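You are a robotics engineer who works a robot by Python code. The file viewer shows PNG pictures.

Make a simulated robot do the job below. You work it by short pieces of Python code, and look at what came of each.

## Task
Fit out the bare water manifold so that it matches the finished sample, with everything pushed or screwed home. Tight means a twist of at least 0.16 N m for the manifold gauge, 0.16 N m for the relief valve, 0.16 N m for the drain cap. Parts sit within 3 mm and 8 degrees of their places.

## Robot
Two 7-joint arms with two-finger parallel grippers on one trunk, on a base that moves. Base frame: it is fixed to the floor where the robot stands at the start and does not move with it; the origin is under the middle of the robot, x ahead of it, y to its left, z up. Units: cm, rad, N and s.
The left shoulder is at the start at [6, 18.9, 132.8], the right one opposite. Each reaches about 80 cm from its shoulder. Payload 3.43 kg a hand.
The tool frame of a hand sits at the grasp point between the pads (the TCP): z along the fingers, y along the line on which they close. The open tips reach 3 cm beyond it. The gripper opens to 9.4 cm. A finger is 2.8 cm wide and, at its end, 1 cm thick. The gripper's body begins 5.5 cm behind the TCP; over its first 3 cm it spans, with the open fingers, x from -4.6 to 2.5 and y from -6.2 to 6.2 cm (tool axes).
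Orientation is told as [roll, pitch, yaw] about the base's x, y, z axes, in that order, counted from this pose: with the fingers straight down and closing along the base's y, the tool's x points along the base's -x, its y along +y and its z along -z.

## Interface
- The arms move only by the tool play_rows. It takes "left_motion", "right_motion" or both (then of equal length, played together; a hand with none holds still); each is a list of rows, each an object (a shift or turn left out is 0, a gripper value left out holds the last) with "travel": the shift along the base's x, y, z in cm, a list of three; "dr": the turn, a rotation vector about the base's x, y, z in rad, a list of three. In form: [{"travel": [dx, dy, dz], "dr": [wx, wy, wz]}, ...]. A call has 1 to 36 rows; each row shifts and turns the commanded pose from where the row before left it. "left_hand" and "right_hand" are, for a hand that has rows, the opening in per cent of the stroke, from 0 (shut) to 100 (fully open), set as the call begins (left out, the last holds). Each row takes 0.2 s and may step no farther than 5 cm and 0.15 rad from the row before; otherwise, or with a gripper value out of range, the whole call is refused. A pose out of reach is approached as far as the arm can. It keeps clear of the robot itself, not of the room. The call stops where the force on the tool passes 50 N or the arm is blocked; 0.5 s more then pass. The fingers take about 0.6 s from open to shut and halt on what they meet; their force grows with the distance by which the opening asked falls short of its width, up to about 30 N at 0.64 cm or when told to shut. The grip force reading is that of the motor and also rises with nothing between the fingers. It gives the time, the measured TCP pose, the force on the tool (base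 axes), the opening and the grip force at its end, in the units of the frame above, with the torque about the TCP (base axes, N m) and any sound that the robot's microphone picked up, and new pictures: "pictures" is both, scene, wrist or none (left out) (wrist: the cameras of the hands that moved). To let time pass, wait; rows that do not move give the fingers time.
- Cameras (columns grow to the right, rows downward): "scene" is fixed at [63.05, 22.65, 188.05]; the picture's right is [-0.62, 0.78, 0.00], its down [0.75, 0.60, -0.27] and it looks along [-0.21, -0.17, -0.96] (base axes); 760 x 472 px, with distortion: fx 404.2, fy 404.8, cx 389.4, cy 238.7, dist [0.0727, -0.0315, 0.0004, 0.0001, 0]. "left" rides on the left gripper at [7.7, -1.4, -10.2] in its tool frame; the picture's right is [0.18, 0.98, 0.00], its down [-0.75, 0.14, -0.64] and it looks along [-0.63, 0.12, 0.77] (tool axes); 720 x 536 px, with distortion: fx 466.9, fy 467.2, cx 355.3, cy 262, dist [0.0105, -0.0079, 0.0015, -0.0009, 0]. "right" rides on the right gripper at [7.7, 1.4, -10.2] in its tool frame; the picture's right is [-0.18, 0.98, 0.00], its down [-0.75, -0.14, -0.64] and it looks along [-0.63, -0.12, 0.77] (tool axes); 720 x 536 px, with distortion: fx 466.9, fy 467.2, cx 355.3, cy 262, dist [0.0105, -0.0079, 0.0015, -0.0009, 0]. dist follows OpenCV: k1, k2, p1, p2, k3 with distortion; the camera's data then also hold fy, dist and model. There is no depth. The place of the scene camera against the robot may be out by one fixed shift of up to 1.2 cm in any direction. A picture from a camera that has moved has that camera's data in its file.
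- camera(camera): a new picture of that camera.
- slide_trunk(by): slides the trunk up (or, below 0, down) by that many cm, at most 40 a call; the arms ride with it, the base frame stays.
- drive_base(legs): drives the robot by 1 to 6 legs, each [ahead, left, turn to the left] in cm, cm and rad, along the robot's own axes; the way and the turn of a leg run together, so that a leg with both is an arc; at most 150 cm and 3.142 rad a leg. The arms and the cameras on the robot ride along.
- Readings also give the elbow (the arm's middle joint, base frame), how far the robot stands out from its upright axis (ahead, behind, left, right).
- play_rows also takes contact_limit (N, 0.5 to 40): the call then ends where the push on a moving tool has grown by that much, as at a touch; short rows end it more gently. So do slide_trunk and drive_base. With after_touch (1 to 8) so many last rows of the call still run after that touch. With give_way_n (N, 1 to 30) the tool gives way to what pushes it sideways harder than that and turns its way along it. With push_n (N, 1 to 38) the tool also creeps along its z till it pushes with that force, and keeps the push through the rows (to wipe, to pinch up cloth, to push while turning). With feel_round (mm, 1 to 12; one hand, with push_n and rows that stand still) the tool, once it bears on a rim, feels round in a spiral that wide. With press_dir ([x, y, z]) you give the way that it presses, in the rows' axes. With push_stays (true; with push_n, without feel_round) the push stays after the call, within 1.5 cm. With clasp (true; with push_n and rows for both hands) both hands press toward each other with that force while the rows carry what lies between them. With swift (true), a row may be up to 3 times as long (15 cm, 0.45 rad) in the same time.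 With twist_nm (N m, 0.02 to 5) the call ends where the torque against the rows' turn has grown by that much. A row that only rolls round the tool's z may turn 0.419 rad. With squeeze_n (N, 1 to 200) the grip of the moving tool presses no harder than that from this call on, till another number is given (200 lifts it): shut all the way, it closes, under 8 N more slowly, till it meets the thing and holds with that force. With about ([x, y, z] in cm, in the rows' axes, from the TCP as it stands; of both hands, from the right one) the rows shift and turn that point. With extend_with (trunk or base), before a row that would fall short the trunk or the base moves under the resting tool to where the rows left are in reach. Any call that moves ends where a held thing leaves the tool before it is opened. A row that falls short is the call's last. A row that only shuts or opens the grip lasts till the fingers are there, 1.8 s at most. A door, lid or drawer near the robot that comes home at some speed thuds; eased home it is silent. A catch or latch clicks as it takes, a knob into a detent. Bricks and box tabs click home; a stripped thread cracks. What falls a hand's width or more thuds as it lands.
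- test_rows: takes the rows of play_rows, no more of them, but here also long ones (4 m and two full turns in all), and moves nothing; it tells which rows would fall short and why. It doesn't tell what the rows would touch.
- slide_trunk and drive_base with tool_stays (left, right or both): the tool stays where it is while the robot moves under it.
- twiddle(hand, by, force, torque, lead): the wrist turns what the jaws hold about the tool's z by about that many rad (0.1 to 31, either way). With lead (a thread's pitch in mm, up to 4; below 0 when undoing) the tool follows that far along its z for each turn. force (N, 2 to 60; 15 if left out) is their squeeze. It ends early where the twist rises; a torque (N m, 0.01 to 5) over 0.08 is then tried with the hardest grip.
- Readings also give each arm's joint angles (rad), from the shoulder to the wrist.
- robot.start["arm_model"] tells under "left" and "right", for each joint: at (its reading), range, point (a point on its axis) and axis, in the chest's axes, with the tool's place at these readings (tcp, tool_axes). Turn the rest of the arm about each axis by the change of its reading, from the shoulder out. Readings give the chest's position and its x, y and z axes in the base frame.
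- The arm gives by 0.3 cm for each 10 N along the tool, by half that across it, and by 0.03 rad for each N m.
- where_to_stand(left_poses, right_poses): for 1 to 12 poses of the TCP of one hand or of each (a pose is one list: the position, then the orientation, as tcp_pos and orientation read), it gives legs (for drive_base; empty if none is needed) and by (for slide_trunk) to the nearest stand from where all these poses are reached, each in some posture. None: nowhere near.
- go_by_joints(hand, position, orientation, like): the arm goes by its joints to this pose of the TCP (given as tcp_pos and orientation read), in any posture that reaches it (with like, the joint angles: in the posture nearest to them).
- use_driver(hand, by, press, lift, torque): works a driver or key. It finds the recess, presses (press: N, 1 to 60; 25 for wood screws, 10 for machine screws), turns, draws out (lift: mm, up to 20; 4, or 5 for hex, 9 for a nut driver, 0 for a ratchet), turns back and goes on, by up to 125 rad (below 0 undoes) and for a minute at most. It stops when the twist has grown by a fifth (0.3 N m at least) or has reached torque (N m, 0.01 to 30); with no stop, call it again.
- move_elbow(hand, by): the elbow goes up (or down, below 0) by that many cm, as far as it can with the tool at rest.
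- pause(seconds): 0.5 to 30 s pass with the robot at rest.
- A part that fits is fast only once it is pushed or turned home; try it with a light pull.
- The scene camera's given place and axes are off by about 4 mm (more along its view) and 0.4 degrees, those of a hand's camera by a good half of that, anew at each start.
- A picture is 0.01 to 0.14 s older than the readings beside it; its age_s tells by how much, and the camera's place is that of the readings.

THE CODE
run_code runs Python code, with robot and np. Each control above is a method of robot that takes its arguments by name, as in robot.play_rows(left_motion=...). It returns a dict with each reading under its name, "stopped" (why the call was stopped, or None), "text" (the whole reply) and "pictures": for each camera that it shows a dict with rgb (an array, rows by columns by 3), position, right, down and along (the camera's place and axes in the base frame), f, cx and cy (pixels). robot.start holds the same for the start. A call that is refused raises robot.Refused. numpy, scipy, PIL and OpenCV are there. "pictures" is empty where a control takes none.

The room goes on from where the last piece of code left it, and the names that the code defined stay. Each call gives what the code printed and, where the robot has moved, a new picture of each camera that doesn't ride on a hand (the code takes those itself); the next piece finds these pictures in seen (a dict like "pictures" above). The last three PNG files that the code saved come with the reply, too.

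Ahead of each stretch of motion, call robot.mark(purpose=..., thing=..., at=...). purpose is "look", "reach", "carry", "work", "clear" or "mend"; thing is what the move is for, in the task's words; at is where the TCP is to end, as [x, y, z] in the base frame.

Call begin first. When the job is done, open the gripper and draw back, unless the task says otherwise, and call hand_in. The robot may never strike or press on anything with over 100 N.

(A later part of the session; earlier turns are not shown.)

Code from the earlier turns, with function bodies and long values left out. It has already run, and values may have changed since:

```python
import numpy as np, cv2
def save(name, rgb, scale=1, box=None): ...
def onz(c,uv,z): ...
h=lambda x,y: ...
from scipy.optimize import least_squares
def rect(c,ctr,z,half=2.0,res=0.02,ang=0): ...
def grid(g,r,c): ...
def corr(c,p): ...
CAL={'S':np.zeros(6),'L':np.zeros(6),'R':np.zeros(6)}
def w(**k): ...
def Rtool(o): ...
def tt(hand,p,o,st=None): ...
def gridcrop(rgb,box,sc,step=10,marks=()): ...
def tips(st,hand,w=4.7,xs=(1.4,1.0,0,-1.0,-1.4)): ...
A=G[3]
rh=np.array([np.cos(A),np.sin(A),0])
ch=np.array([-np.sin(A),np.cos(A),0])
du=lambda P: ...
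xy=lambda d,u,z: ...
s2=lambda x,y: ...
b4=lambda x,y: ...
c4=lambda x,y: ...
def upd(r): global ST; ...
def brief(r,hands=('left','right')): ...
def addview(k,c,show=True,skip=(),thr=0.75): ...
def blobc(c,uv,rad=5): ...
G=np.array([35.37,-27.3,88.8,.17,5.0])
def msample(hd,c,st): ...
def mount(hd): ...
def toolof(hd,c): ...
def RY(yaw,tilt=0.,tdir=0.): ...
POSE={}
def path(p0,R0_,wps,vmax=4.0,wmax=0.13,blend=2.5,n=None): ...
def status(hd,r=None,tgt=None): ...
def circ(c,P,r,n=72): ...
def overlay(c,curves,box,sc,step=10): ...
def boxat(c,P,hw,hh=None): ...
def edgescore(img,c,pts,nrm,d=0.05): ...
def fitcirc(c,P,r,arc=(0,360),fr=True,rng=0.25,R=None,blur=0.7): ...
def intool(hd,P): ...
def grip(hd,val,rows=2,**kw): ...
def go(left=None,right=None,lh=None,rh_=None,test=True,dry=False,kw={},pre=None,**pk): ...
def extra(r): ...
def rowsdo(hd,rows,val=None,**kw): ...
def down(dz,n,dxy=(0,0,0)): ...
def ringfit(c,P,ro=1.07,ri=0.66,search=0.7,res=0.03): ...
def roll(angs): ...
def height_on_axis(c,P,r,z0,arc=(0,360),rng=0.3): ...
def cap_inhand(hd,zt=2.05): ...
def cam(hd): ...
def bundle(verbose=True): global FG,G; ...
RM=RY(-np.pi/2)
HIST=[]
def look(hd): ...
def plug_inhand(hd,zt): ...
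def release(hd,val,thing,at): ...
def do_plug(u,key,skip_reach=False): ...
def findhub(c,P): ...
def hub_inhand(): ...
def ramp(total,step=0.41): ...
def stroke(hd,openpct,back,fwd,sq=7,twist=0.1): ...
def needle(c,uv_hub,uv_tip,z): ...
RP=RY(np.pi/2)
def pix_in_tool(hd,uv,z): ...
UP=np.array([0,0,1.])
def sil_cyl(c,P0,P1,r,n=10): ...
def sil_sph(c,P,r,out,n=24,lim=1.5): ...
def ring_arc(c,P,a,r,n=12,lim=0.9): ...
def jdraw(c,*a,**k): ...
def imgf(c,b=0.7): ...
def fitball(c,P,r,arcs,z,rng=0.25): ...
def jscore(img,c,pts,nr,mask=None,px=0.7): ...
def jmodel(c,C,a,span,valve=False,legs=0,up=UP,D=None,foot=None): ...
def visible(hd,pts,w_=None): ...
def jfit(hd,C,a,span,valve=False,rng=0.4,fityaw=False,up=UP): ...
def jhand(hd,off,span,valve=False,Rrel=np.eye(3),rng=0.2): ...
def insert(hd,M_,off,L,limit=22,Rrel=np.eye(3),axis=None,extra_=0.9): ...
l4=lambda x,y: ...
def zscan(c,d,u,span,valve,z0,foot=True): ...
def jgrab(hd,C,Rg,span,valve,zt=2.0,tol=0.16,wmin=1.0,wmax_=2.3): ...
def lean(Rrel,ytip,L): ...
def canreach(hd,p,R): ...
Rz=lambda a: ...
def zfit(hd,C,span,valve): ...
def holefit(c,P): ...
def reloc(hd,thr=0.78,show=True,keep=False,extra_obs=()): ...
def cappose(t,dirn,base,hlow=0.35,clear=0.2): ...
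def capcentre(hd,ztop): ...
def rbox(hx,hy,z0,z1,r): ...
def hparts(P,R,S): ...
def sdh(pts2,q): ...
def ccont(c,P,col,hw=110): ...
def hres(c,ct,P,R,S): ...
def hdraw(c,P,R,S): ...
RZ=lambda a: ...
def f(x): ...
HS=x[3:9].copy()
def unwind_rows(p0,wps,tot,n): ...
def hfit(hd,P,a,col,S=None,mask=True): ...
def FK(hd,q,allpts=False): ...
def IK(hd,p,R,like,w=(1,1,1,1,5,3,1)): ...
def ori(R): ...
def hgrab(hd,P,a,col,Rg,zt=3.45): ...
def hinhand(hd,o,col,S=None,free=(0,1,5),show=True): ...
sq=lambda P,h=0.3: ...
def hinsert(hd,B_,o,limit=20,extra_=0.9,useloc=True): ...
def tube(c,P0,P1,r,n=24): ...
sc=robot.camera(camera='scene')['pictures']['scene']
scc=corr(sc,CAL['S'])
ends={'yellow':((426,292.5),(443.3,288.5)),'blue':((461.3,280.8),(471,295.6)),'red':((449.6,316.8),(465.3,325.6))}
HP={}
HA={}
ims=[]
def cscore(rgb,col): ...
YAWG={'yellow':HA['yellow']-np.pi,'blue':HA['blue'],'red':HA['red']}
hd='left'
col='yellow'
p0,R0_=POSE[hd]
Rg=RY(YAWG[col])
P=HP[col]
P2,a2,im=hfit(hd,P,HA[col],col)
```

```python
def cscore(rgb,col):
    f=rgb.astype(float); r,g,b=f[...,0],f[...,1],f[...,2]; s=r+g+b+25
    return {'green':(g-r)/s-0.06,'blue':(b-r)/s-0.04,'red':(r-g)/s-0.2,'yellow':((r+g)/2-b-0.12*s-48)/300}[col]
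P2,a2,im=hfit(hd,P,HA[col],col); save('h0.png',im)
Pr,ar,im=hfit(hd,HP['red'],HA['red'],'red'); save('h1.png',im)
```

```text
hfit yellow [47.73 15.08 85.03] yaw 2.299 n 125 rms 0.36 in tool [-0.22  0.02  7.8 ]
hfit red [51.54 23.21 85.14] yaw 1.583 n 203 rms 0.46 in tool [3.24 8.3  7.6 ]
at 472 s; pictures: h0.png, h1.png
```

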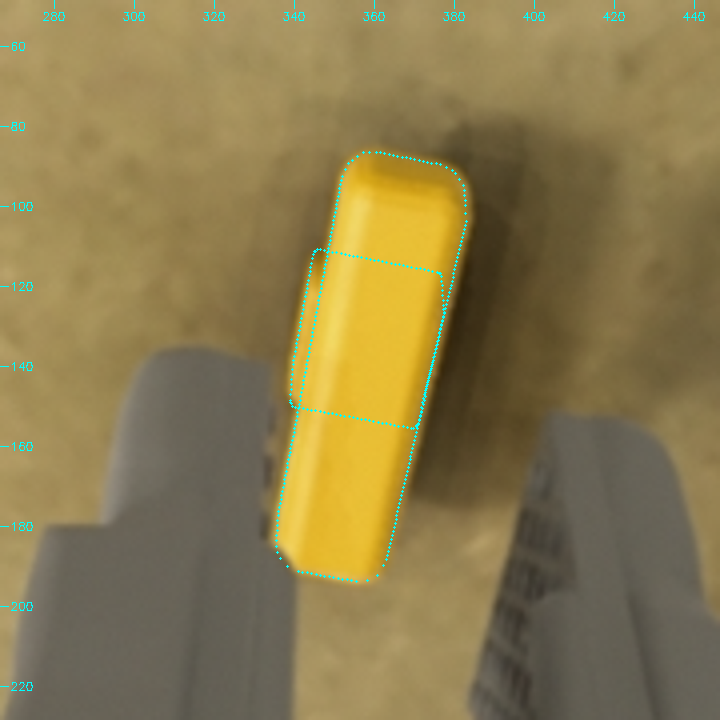

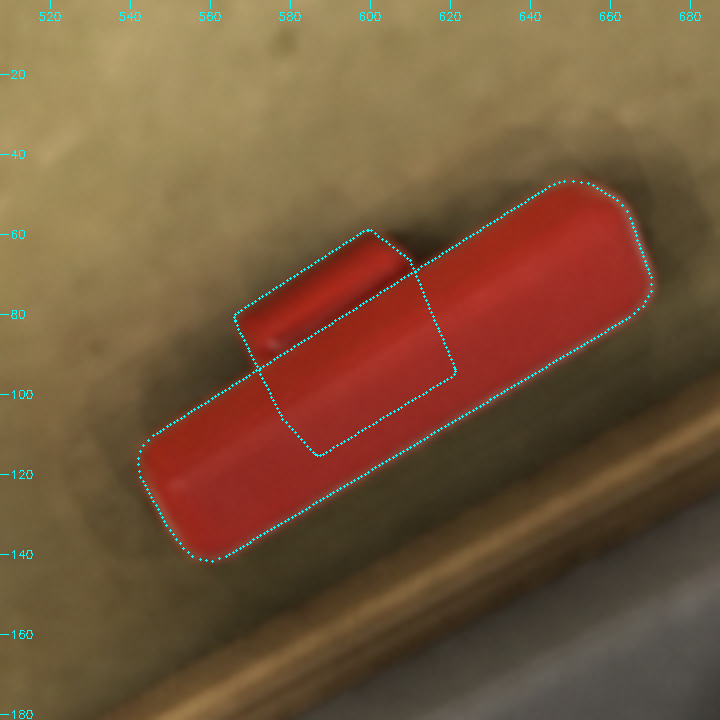

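```python
c_red=dict(cam(hd))
def hgrab(hd,P,a,col,Rg,zt=3.45,op=26):
    go(**{hd:[(P+UP*zt,Rg,1.6)]},**{'lh' if hd=='left' else 'rh_':op})
    P2,a2,im=hfit(hd,P,a,col); o=intool(hd,P2)
    assert abs(o[1])<0.3 and abs(o[0])<0.45
    r=grip(hd,0,rows=1,squeeze_n=200); assert 0.7<r[hd+'_width']<1.45
    return o,im
o,im=hgrab(hd,np.r_[P2[:2],85.03],a2,col,RY(a2-np.pi)); save('h0.png',im)
HO,HR,im=hinhand(hd,o,col); save('h1.png',im)
```

```text
left duz [47.92 14.93 88.54] rv [-0.004, -0.001, -0.842] F(duz) [ 0.08 -0.12  0.3 ] M [-0.01  0.   -0.01] w 2.43 g 0.1 j7 -1.246 err [ 0.19 -0.15  0.06] [-0.004, 0.001, 0.0]
hfit yellow [47.69 15.11 85.02] yaw 2.297 n 149 rms 0.39 in tool [ 0.3  -0.04  3.53]
left duz [47.93 14.92 88.53] rv [-0.005, -0.0, -0.842] F(duz) [ 0.87 -0.25  0.3 ] M [-0.03  0.01 -0.02] w 1.3 g 29.9 j7 -1.246
in hand [0.27 0.02 3.53] rot [0. 0. 0.] n 65 med res 0.27
at 474 s; pictures: scene, h0.png, h1.png
```

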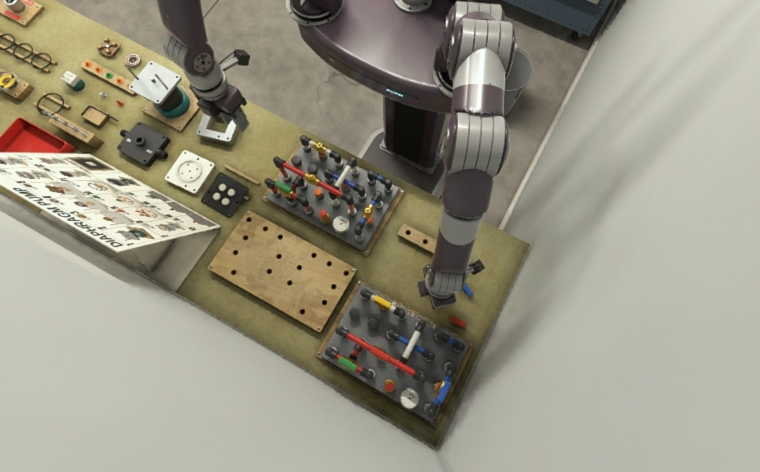

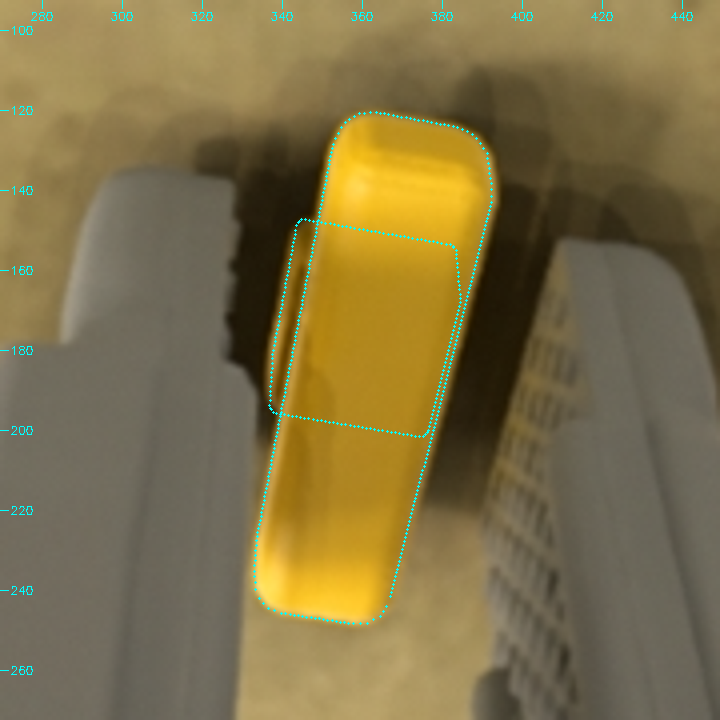

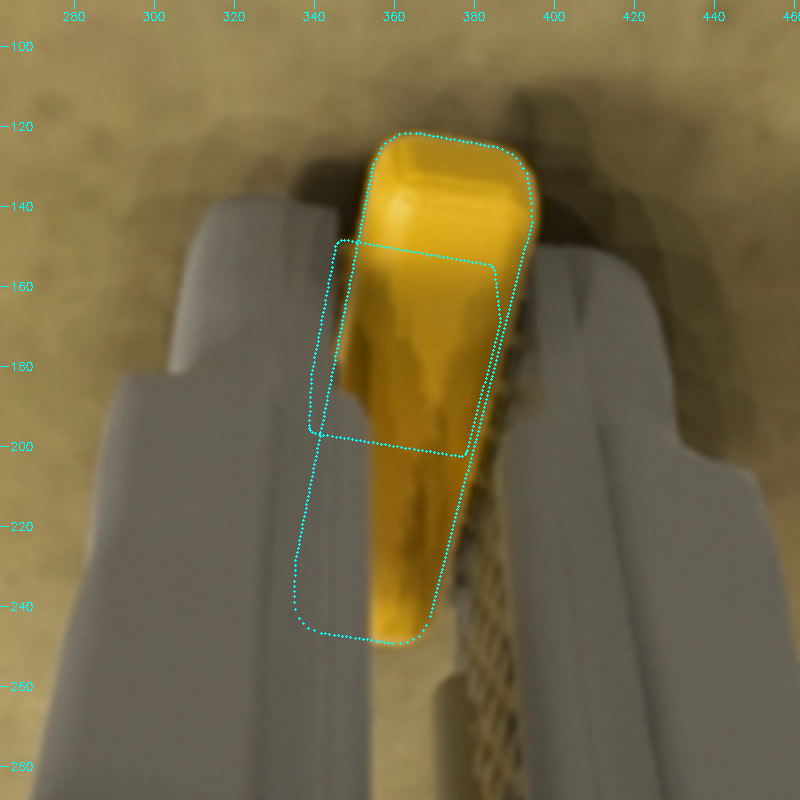

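```python
B2=grid(G,0,1)+UP*(3.2+1.35)
robot.mark(purpose='carry',thing='yellow handle',at=list(map(float,B2-RM@HO)))
p0,R0_=POSE[hd]; hv=B2+UP*1.7-RM@HO
r=go(left=[(p0+UP*6,R0_,3.0),(xy(42,5,103),RY(-1.0),4.4),(xy(33,-17,104),RY(-1.45),4.4),(hv+UP*3.6,RM,3.4),(hv,RM,1.5)])
c=cam(hd); save('l.png',c['rgb'])
HO2,HR2,im=hinhand(hd,HO,col); 
C3,a3,sc,pts=jfit(hd,B2-UP*1.35,ch,10,True,rng=0.3); print('bridge',du(C3-B2),sc)
save('h0.png',overlay(c,[pts]+hdraw(c,POSE[hd][0]+POSE[hd][1]@HO,POSE[hd][1]@HR,HS),(280,0,460,200),5,20))
```

```text
left duz [ 30.01 -27.99  98.83] rv [0.007, -0.003, -1.57] F(duz) [ 0.24 -0.35 -0.5 ] M [-0.01 -0.01  0.02] w 1.3 g 30.2 j7 -0.705 err [-0.14  0.07  0.01] [0.002, -0.007, 0.001]
in hand [0.26 0.02 3.53] rot [ 0.  0. -0.] n 64 med res 0.49
bridge [ 0.06  0.01 -1.35] 18.84444808959961
at 478 s; pictures: scene, l.png, h0.png
```

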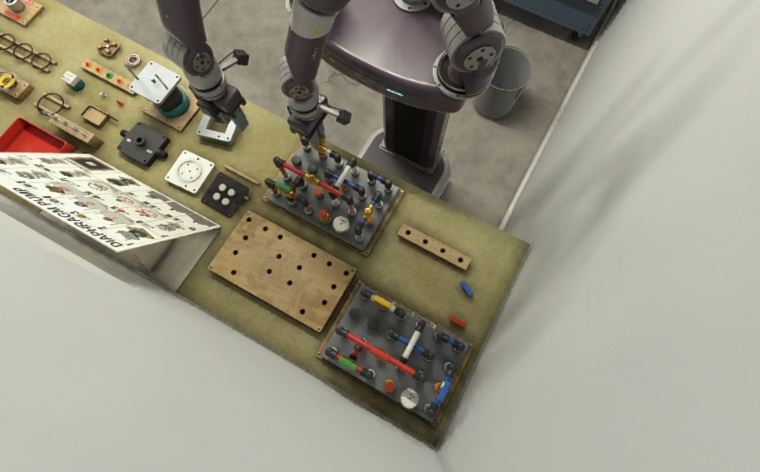

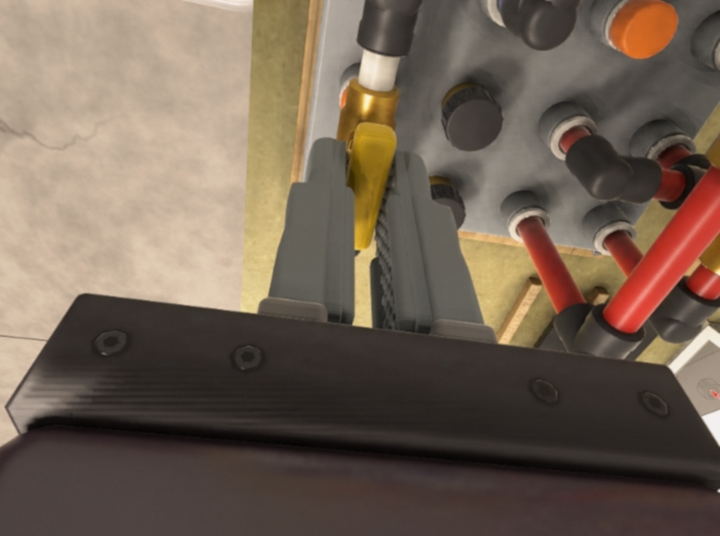

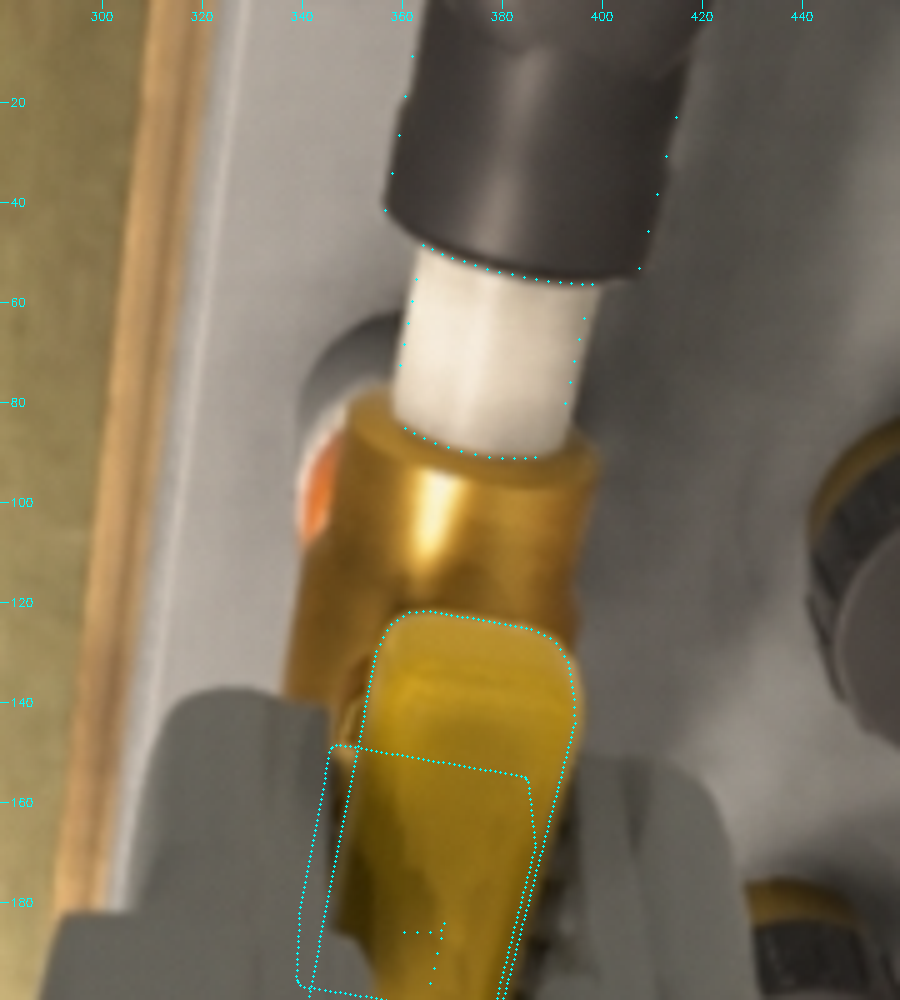

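```python
Bm=C3+UP*1.35
robot.mark(purpose='work',thing='yellow handle',at=list(map(float,Bm-RM@HO)))
r=hinsert(hd,Bm,HO,useloc=False)
c=cam(hd); C4,a4,sc,pts=jfit(hd,C3,ch,10,True,rng=0.3); print('hub vs bridge',du(POSE[hd][0]+POSE[hd][1]@HO-C4),sc)
save('h0.png',overlay(c,[pts]+hdraw(c,POSE[hd][0]+POSE[hd][1]@HO,POSE[hd][1]@HR,HS),(280,0,460,270),4,20))
```

```text
to go [ 0.17 -0.06  0.  ] height 1.71
  > heard: snap
  > stopped in row 11 (left hand): the force on the tool changed by as much as was asked; the commanded pose now lies on the row's line, as far along as the tool got
left duz [ 30.13 -27.92  97.24] rv [0.008, -0.002, -1.569] F(duz) [-0.9   0.05  2.3 ] M [-0.04  0.01 -0.03] w 1.3 g 29.7 j7 -0.71
hub [ 30.17 -27.64  93.71] above boss 0.12
hub vs bridge [0.01 0.03 1.47] 18.665847778320312
at 481 s; pictures: scene, h0.png
```

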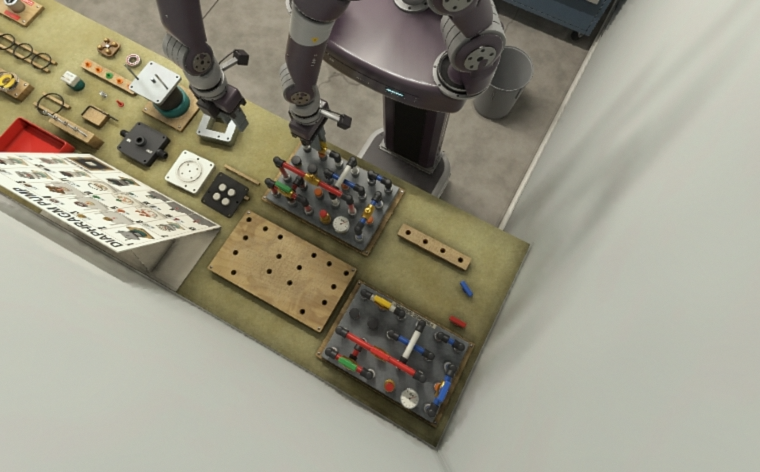

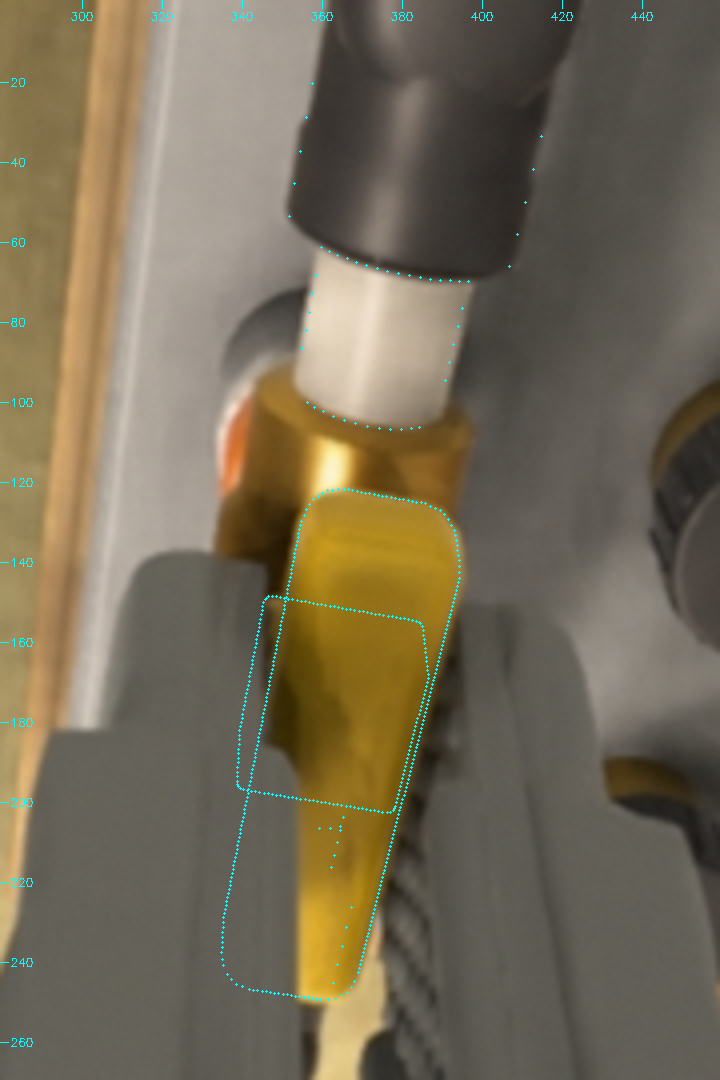

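```python
p0,R0_=POSE[hd]
release(hd,26,'yellow handle',p0+UP*5)
col='blue'; P=HP[col]; Rg=RY(YAWG[col]); p0,R0_=POSE[hd]
robot.mark(purpose='reach',thing='blue handle',at=list(map(float,P+UP*3.45)))
r=go(left=[(p0+UP*3,R0_,2.4),(xy(31,-23,103),RY(-1.25),4.0),(xy(36,-4,104),RY(-0.3),4.4),(P+UP*15-ch*4-rh*1.2,RY(0.8),4.4),(P+UP*8,Rg,2.6)],wmax=0.14)
P2,a2,im=hfit(hd,P,HA[col],col); save('h0.png',im); save('l.png',cam(hd)['rgb'])
```

```text
left duz [ 30.35 -27.95  97.29] rv [0.006, -0.0, -1.568] F(duz) [ 0.77  0.37 -1.  ] M [-0.01  0.01 -0.02] w 2.41 g 0.1 j7 -0.717
left duz [43.36 21.6  93.08] rv [-0.002, 0.0, 1.051] F(duz) [-0.13 -0.18 -0.1 ] M [0.01 0.04 0.  ] w 2.41 g 0.0 j7 0.466 err [-0.02 -0.12  0.08] [-0.002, -0.001, -0.004]
hfit blue [43.47 21.58 85.19] yaw 1.062 n 148 rms 0.3 in tool [-0.05 -0.09  7.89]
at 487 s; pictures: scene, h0.png, l.png
```

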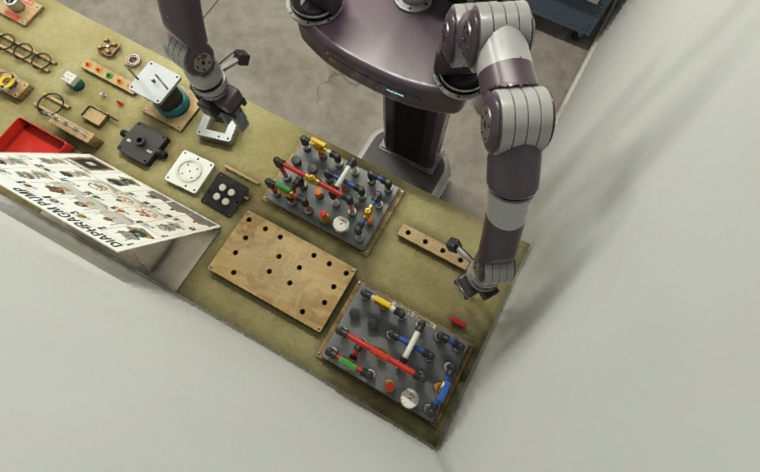

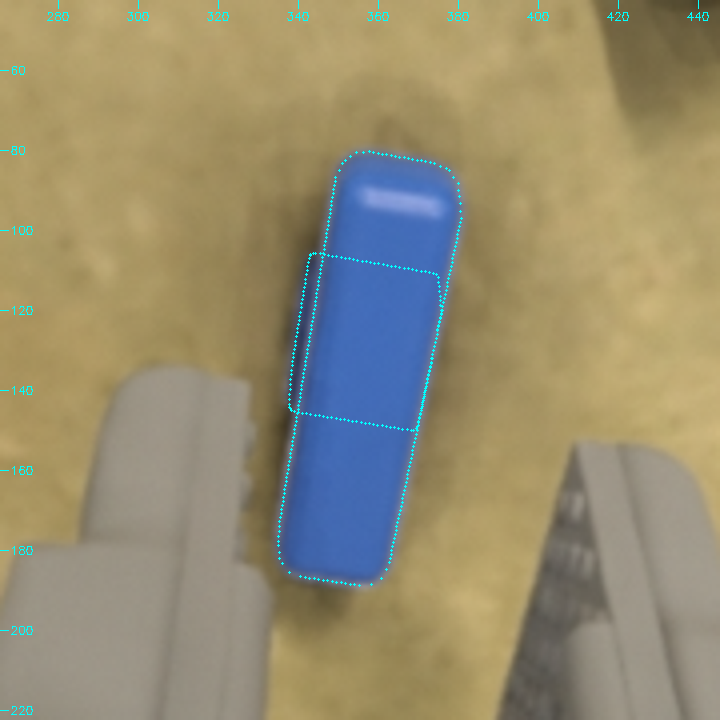

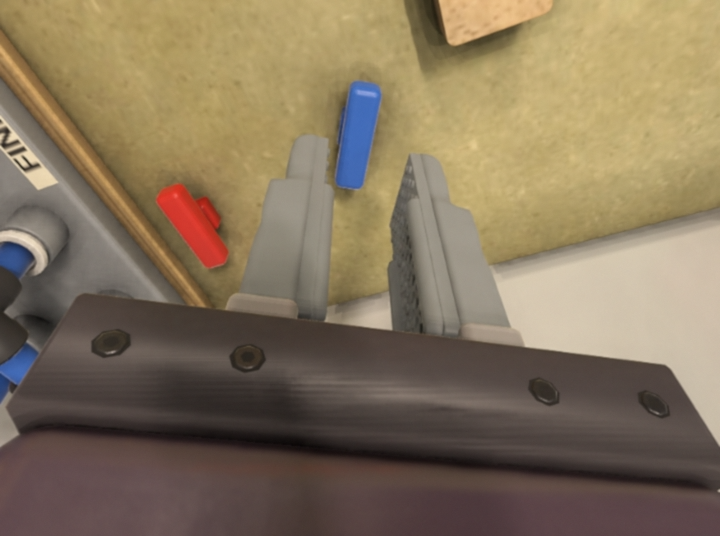

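```python
c_red2=dict(cam(hd))
o,im=hgrab(hd,np.r_[P2[:2],85.03],a2,col,RY(a2)); save('h0.png',im)
HO,HR,im=hinhand(hd,o,col); save('h1.png',im)
```

```text
left duz [43.54 21.55 88.33] rv [0.006, 0.004, 1.06] F(duz) [-0.86 -0.87  0.3 ] M [ 0.02  0.03 -0.01] w 2.41 g 0.1 j7 0.499 err [ 0.07 -0.03 -0.15] [0.003, 0.006, -0.003]
hfit blue [43.43 21.61 85.01] yaw 1.074 n 210 rms 1.73 in tool [-0.    0.1   3.31]
left duz [43.55 21.57 88.31] rv [0.006, 0.005, 1.06] F(duz) [-0.33  0.46 -0.9 ] M [-0.02  0.02 -0.02] w 1.3 g 29.7 j7 0.499
in hand [-0.01  0.01  3.31] rot [0. 0. 0.] n 67 med res 0.2
at 489 s; pictures: scene, h0.png, h1.png
```

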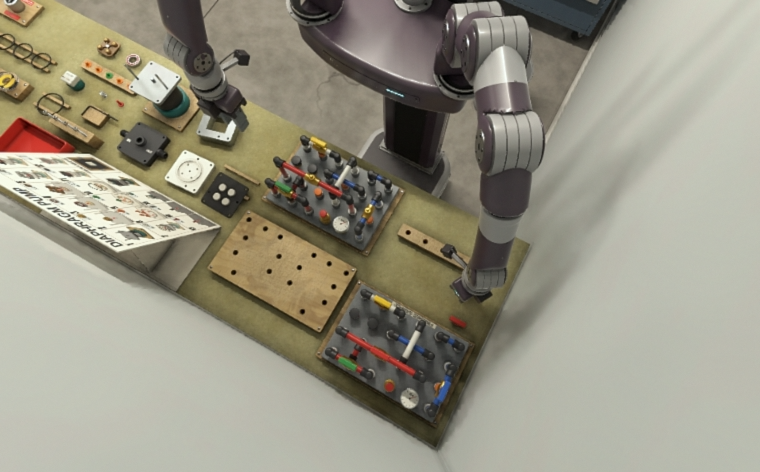

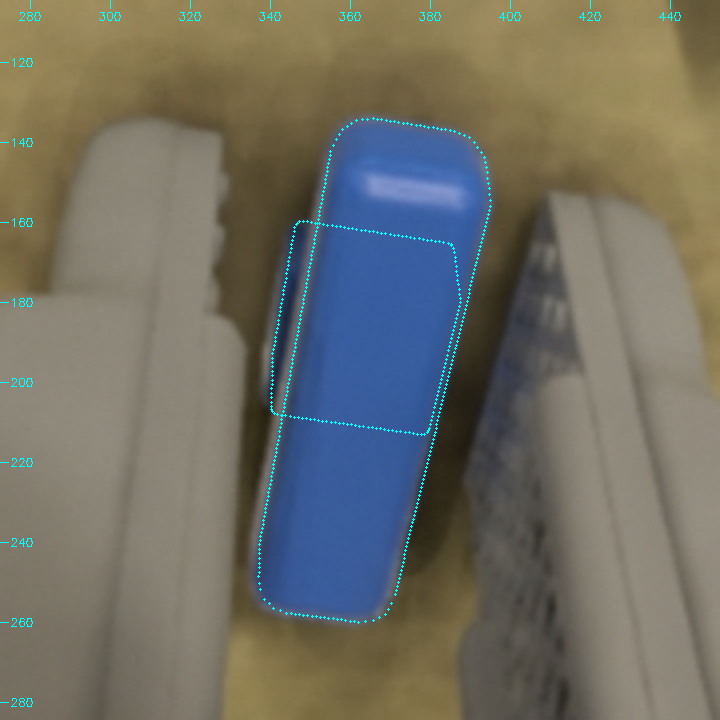

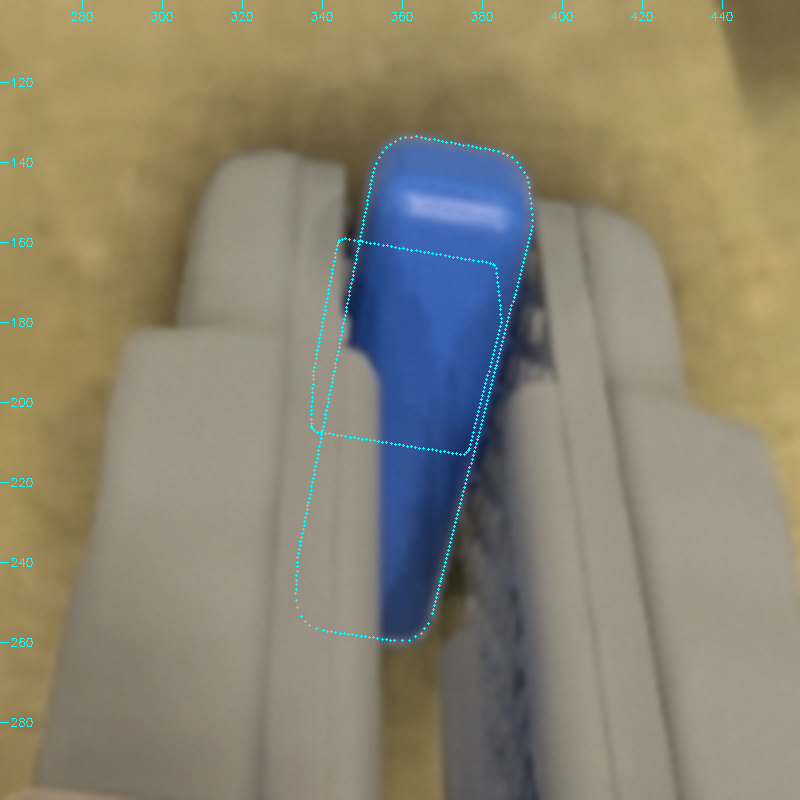

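```python
B3=grid(G,2,5)+UP*(5.9+1.35); R3=RY(0)
robot.mark(purpose='carry',thing='blue handle',at=list(map(float,B3-R3@HO)))
p0,R0_=POSE[hd]; hv=B3+UP*1.7-R3@HO
r=go(left=[(p0+UP*5,R0_,3.0),(xy(42,10,101),RY(0.6),4.4),(hv+UP*3+ch*2.5,RY(0.03),3.8),(hv+UP*1.6,R3,2.0),(hv,R3,1.4)])
c=reloc(hd); save('l.png',c['rgb'])
HO2,HR2,im=hinhand(hd,HO,col); 
C3,a3,sc,pts=jfit(hd,B3-UP*1.35,rh,10,True,rng=0.3); print('bridge',du(C3-B3),sc)
save('h0.png',overlay(c,[pts]+hdraw(c,POSE[hd][0]+POSE[hd][1]@HO,POSE[hd][1]@HR,HS),(280,0,460,200),5,20))
```

```text
left duz [ 39.99  -7.6  101.34] rv [-0.006, 0.002, 0.007] F(duz) [ 0.75 -0.94  0.8 ] M [0.02 0.04 0.01] w 1.3 g 30.7 j7 0.159 err [-0.15  0.21  0.03] [-0.006, 0.002, 0.007]
no landmarks
in hand [-0.02 -0.    3.31] rot [0.   0.   0.01] n 63 med res 0.49
bridge [ 0.04  0.05 -1.35] 15.850278854370117
at 493 s; pictures: scene, l.png, h0.png
```

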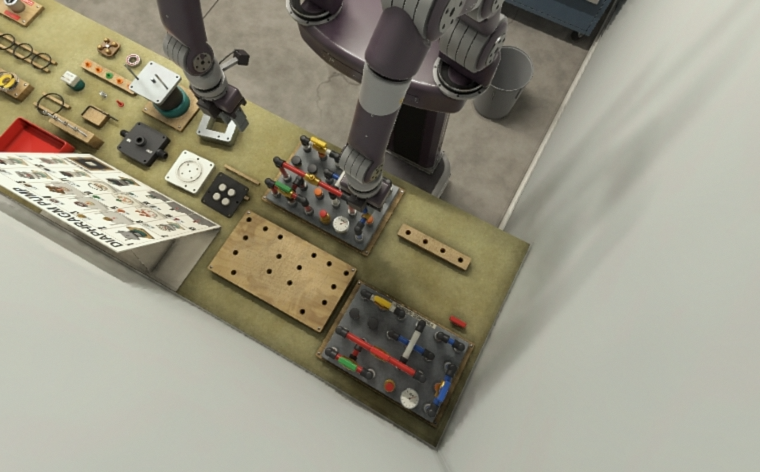

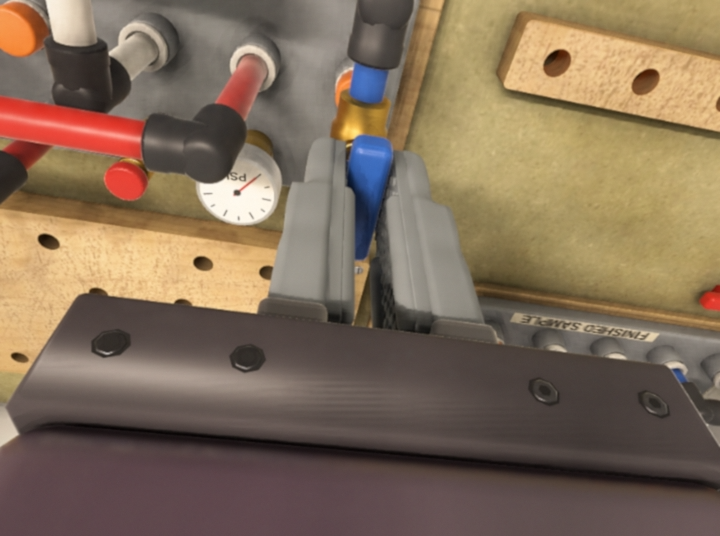

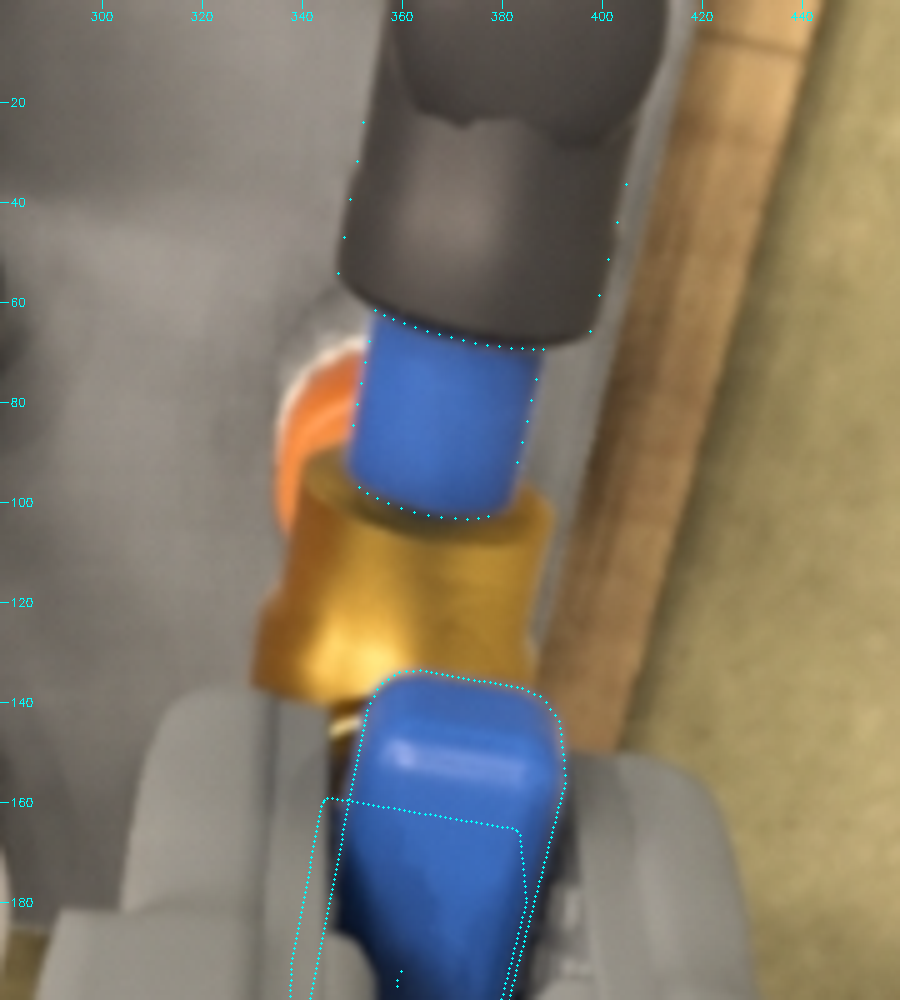

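```python
Bm=C3+UP*1.35
robot.mark(purpose='work',thing='blue handle',at=list(map(float,Bm-R3@HO)))
r=hinsert(hd,Bm,HO,useloc=False)
c=cam(hd); C4,a4,sc,pts=jfit(hd,C3,rh,10,True,rng=0.3); print('hub vs bridge',du(POSE[hd][0]+POSE[hd][1]@HO-C4),sc)
save('h0.png',overlay(c,[pts]+hdraw(c,POSE[hd][0]+POSE[hd][1]@HO,POSE[hd][1]@HR,HS),(280,0,460,270),3,20))
# room at the red handle: sample board edge from the earlier pictures
save('h1.png',np.hstack([cv2.resize(rect(c_,Pr,z_,half=5,res=0.02,ang=A),(500,500)) for c_,z_ in ((c_red,85.0),(c_red2,85.0),(c_red2,86.0))]))
```

```text
to go [ 0.2  -0.14  0.  ] height 1.73
  > heard: snap
  > stopped in row 11 (left hand): the force on the tool changed by as much as was asked; the commanded pose now lies on the row's line, as far along as the tool got
left duz [40.29 -7.82 99.66] rv [-0.003, 0.002, 0.007] F(duz) [-2.8   1.39  2.9 ] M [0.04 0.01 0.  ] w 1.3 g 30.2 j7 0.164
hub [40.3  -7.82 96.35] above boss 0.06
hub vs bridge [-0.02  0.01  1.41] 14.336015701293945
at 496 s; pictures: scene, h0.png, h1.png
```

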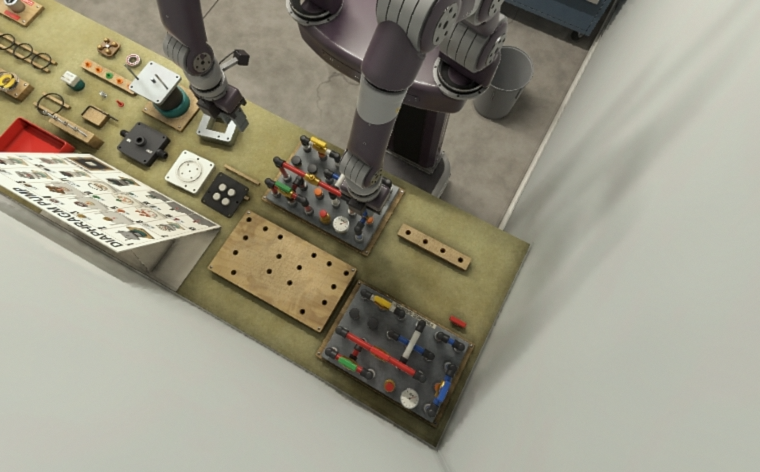

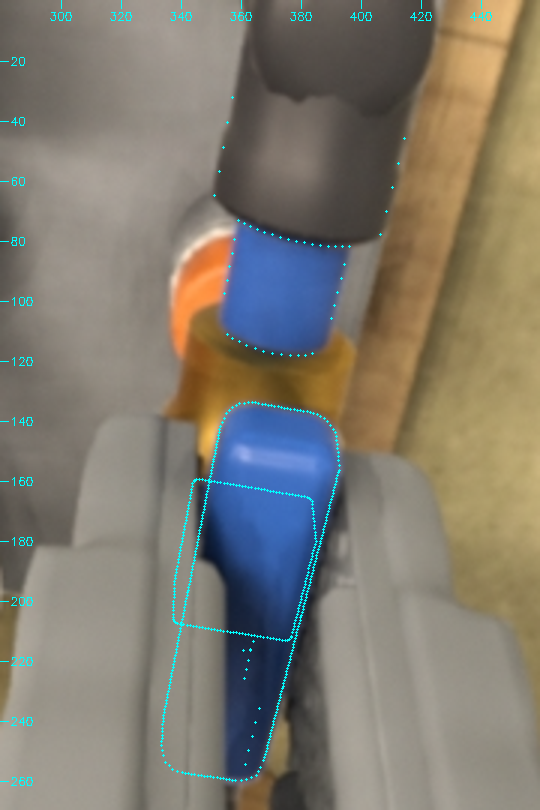

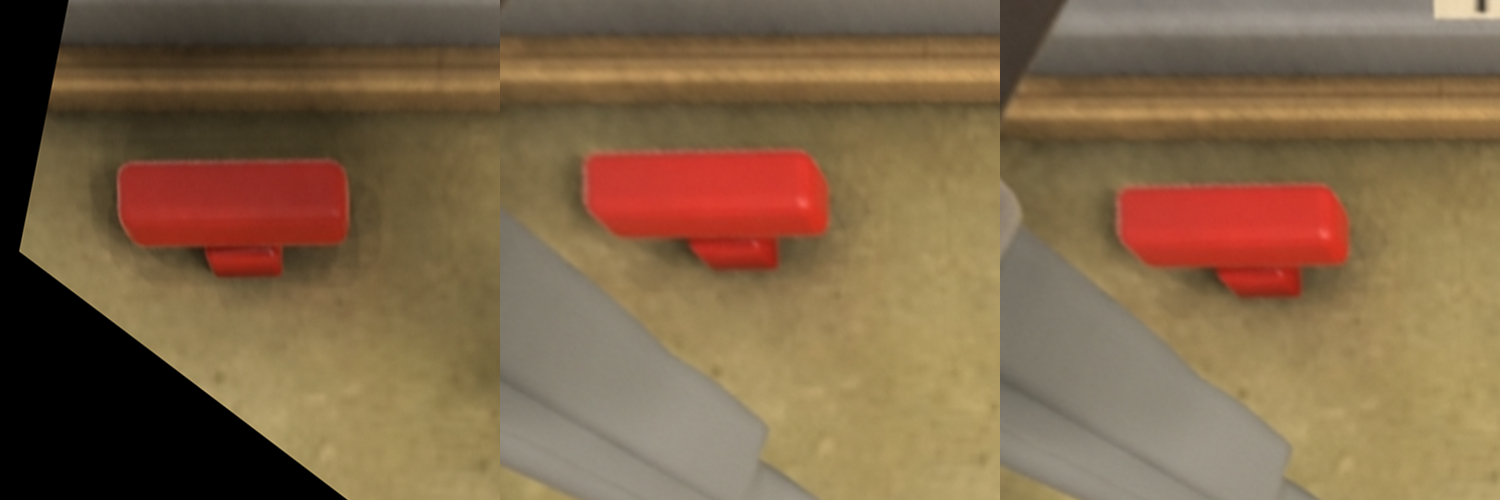

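```python
p0,R0_=POSE[hd]
release(hd,23,'blue handle',p0+UP*4)
col='red'; P=xy(51.6,23.3,85); HP[col]=P; HA[col]=1.575; Rg=RY(HA[col]); p0,R0_=POSE[hd]
robot.mark(purpose='reach',thing='red handle',at=list(map(float,P+UP*3.45)))
r=go(left=[(p0+UP*3.2,R0_,2.4),(xy(43,2,104),RY(0.55),4.2),(P+UP*15-ch*4-rh*1.5,RY(1.35),4.2),(P+UP*8.2,Rg,2.6)],wmax=0.14)
P2,a2,im=hfit(hd,P,HA[col],col); save('h0.png',im); save('l.png',cam(hd)['rgb'])
```

```text
left duz [40.24 -7.97 99.65] rv [-0.002, 0.003, -0.0] F(duz) [-0.38 -0.44  0.  ] M [ 0.03  0.01 -0.05] w 2.13 g 0.0 j7 0.159
left duz [51.6  23.26 93.15] rv [-0.0, -0.003, 1.577] F(duz) [-0.67  0.22  0.8 ] M [-0.03  0.01 -0.01] w 2.13 g 0.0 j7 1.059 err [-0.   -0.04 -0.05] [0.002, -0.002, 0.002]
hfit red [51.72 23.17 85.05] yaw 1.58 n 133 rms 0.63 in tool [ 0.11 -0.1   8.11]
at 501 s; pictures: scene, h0.png, l.png
```

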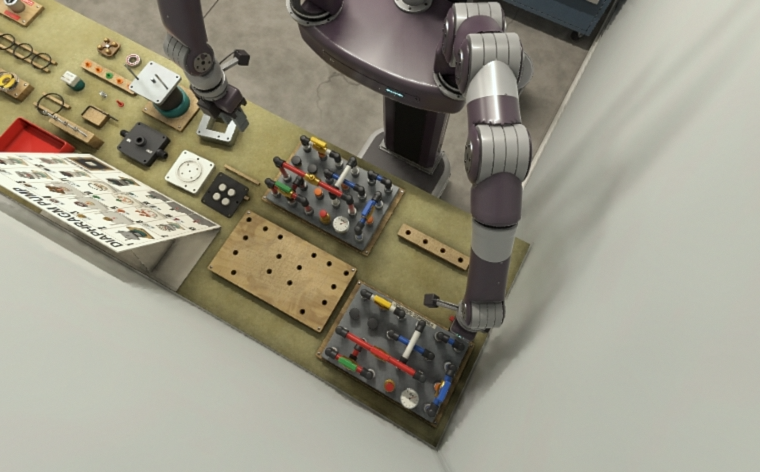

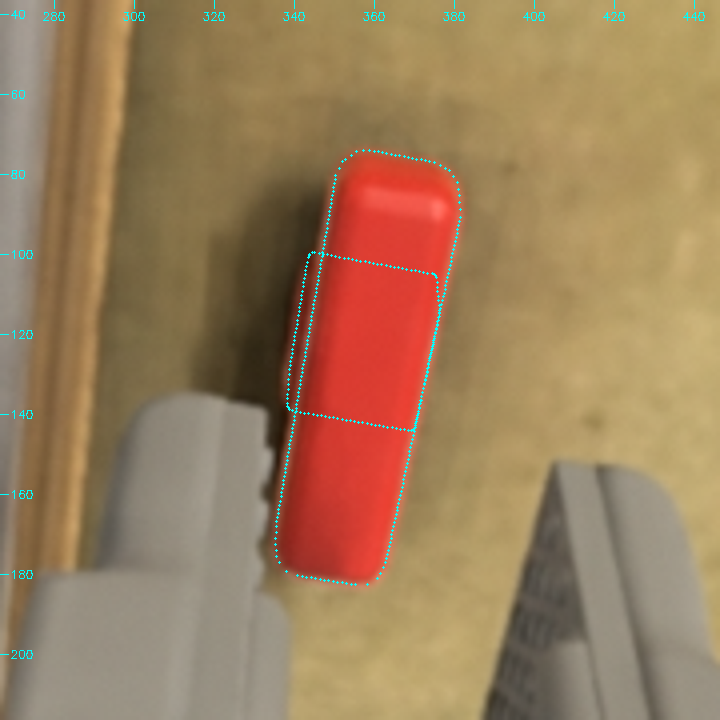

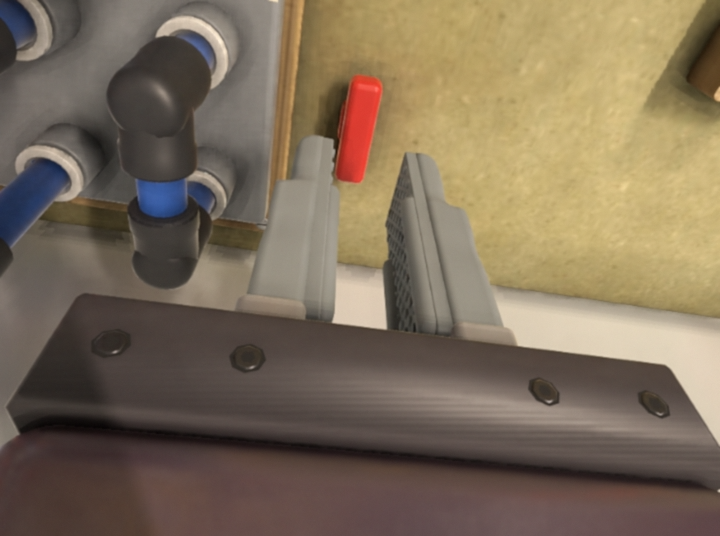

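```python
Pg=np.r_[P2[:2],85.03]-rh*0.04
r=go(left=[(Pg+UP*3.55,RY(a2),1.2)],kw=dict(contact_limit=5))
assert not r['stopped']
P3,a3_,im=hfit(hd,P2,a2,col); o=intool(hd,P3); save('h0.png',im)
assert abs(o[1])<0.3 and abs(o[0])<0.45
r=grip(hd,0,rows=1,squeeze_n=200); assert 0.7<r[hd+'_width']<1.45
HO,HR,im=hinhand(hd,o,col); save('h1.png',im); save('l.png',cam(hd)['rgb'])
```

```text
left duz [51.86 23.16 88.58] rv [-0.001, -0.003, 1.577] F(duz) [0.71 0.59 0.1 ] M [-0.03 -0.01 -0.01] w 2.13 g 0.0 j7 1.061 err [ 0.19 -0.    0.  ] [0.001, -0.003, -0.004]
hfit red [51.83 23.13 85.01] yaw 1.581 n 135 rms 1.28 in tool [0.04 0.04 3.57]
left duz [51.8  23.15 88.74] rv [0.001, -0.002, 1.581] F(duz) [0.63 0.1  0.  ] M [ 0.01 -0.    0.03] w 1.31 g 29.8 j7 1.066
in hand [ 0.04 -0.    3.57] rot [0.   0.   0.01] n 61 med res 0.31
at 504 s; pictures: scene, h0.png, h1.png, l.png
```

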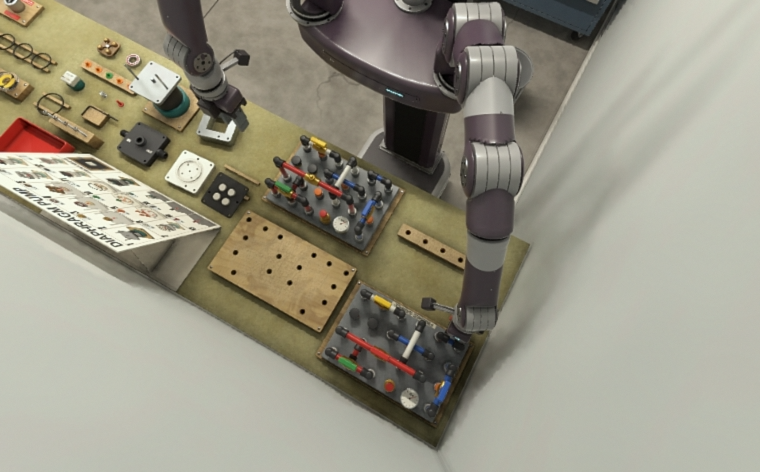

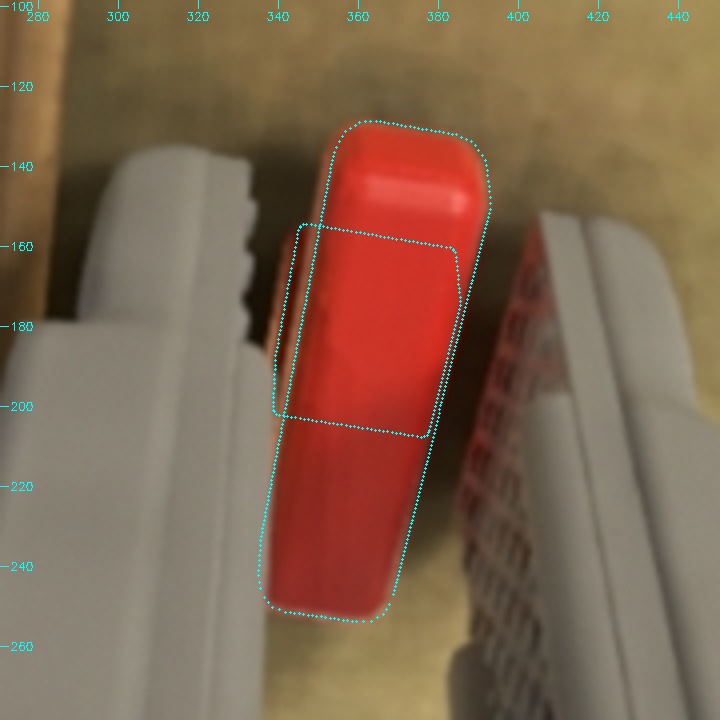

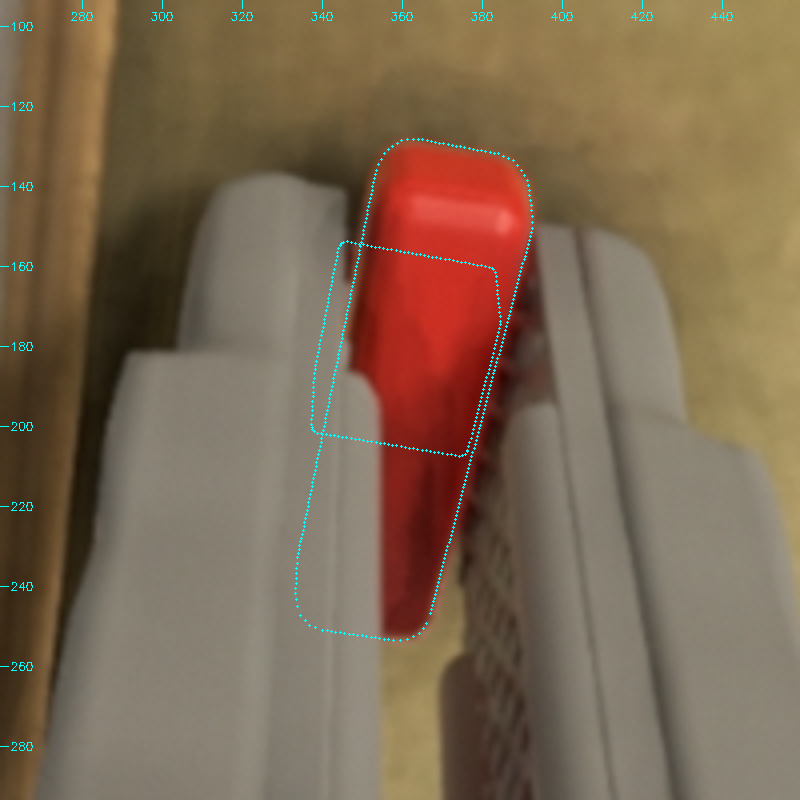

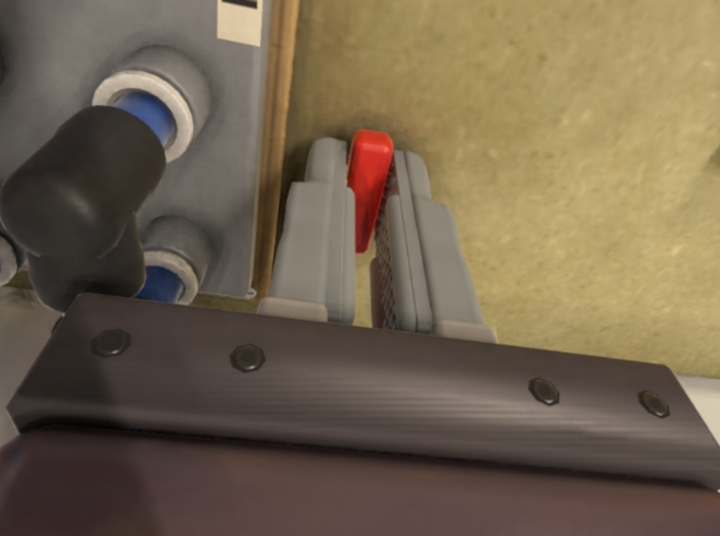

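```python
B4=grid(G,2,2)+UP*(8.53+1.35)
robot.mark(purpose='carry',thing='red handle',at=list(map(float,B4-RP@HO)))
p0,R0_=POSE[hd]; hv=B4+UP*1.7-RP@HO
r=go(left=[(p0+UP*7-rh*0.3,R0_,2.6),(xy(48,14,103),RP,4.2),(xy(43,-5,107),RP,4.4),(hv+UP*2.8+ch*1.5,RP,3.8),(hv,RP,1.4)])
c=reloc(hd); save('l.png',c['rgb'])
C3,a3,sc,pts=jfit(hd,B4-UP*1.35,ch,20,True,rng=0.3); print('bridge',du(C3-B4),sc, 'hub',du(POSE[hd][0]+POSE[hd][1]@HO-B4))
save('h0.png',overlay(c,[pts]+hdraw(c,POSE[hd][0]+POSE[hd][1]@HO,POSE[hd][1]@HR,HS),(280,0,460,270),4,20))
```

```text
left duz [ 40.07 -22.41 104.03] rv [0.003, -0.001, 1.571] F(duz) [-0.24  0.35 -0.6 ] M [-0.03  0.01  0.  ] w 1.31 g 30.0 j7 2.129 err [-0.08  0.34 -0.17] [0.002, 0.002, -0.0]
reloc ['h2', 'h3', 'h6'] shift [-0.07  0.03 -0.02] res [0.1 0.2 0.3]
bridge [ 0.06  0.27 -1.35] 16.216894149780273 hub [-0.17  0.37  1.51]
at 509 s; pictures: scene, l.png, h0.png
```

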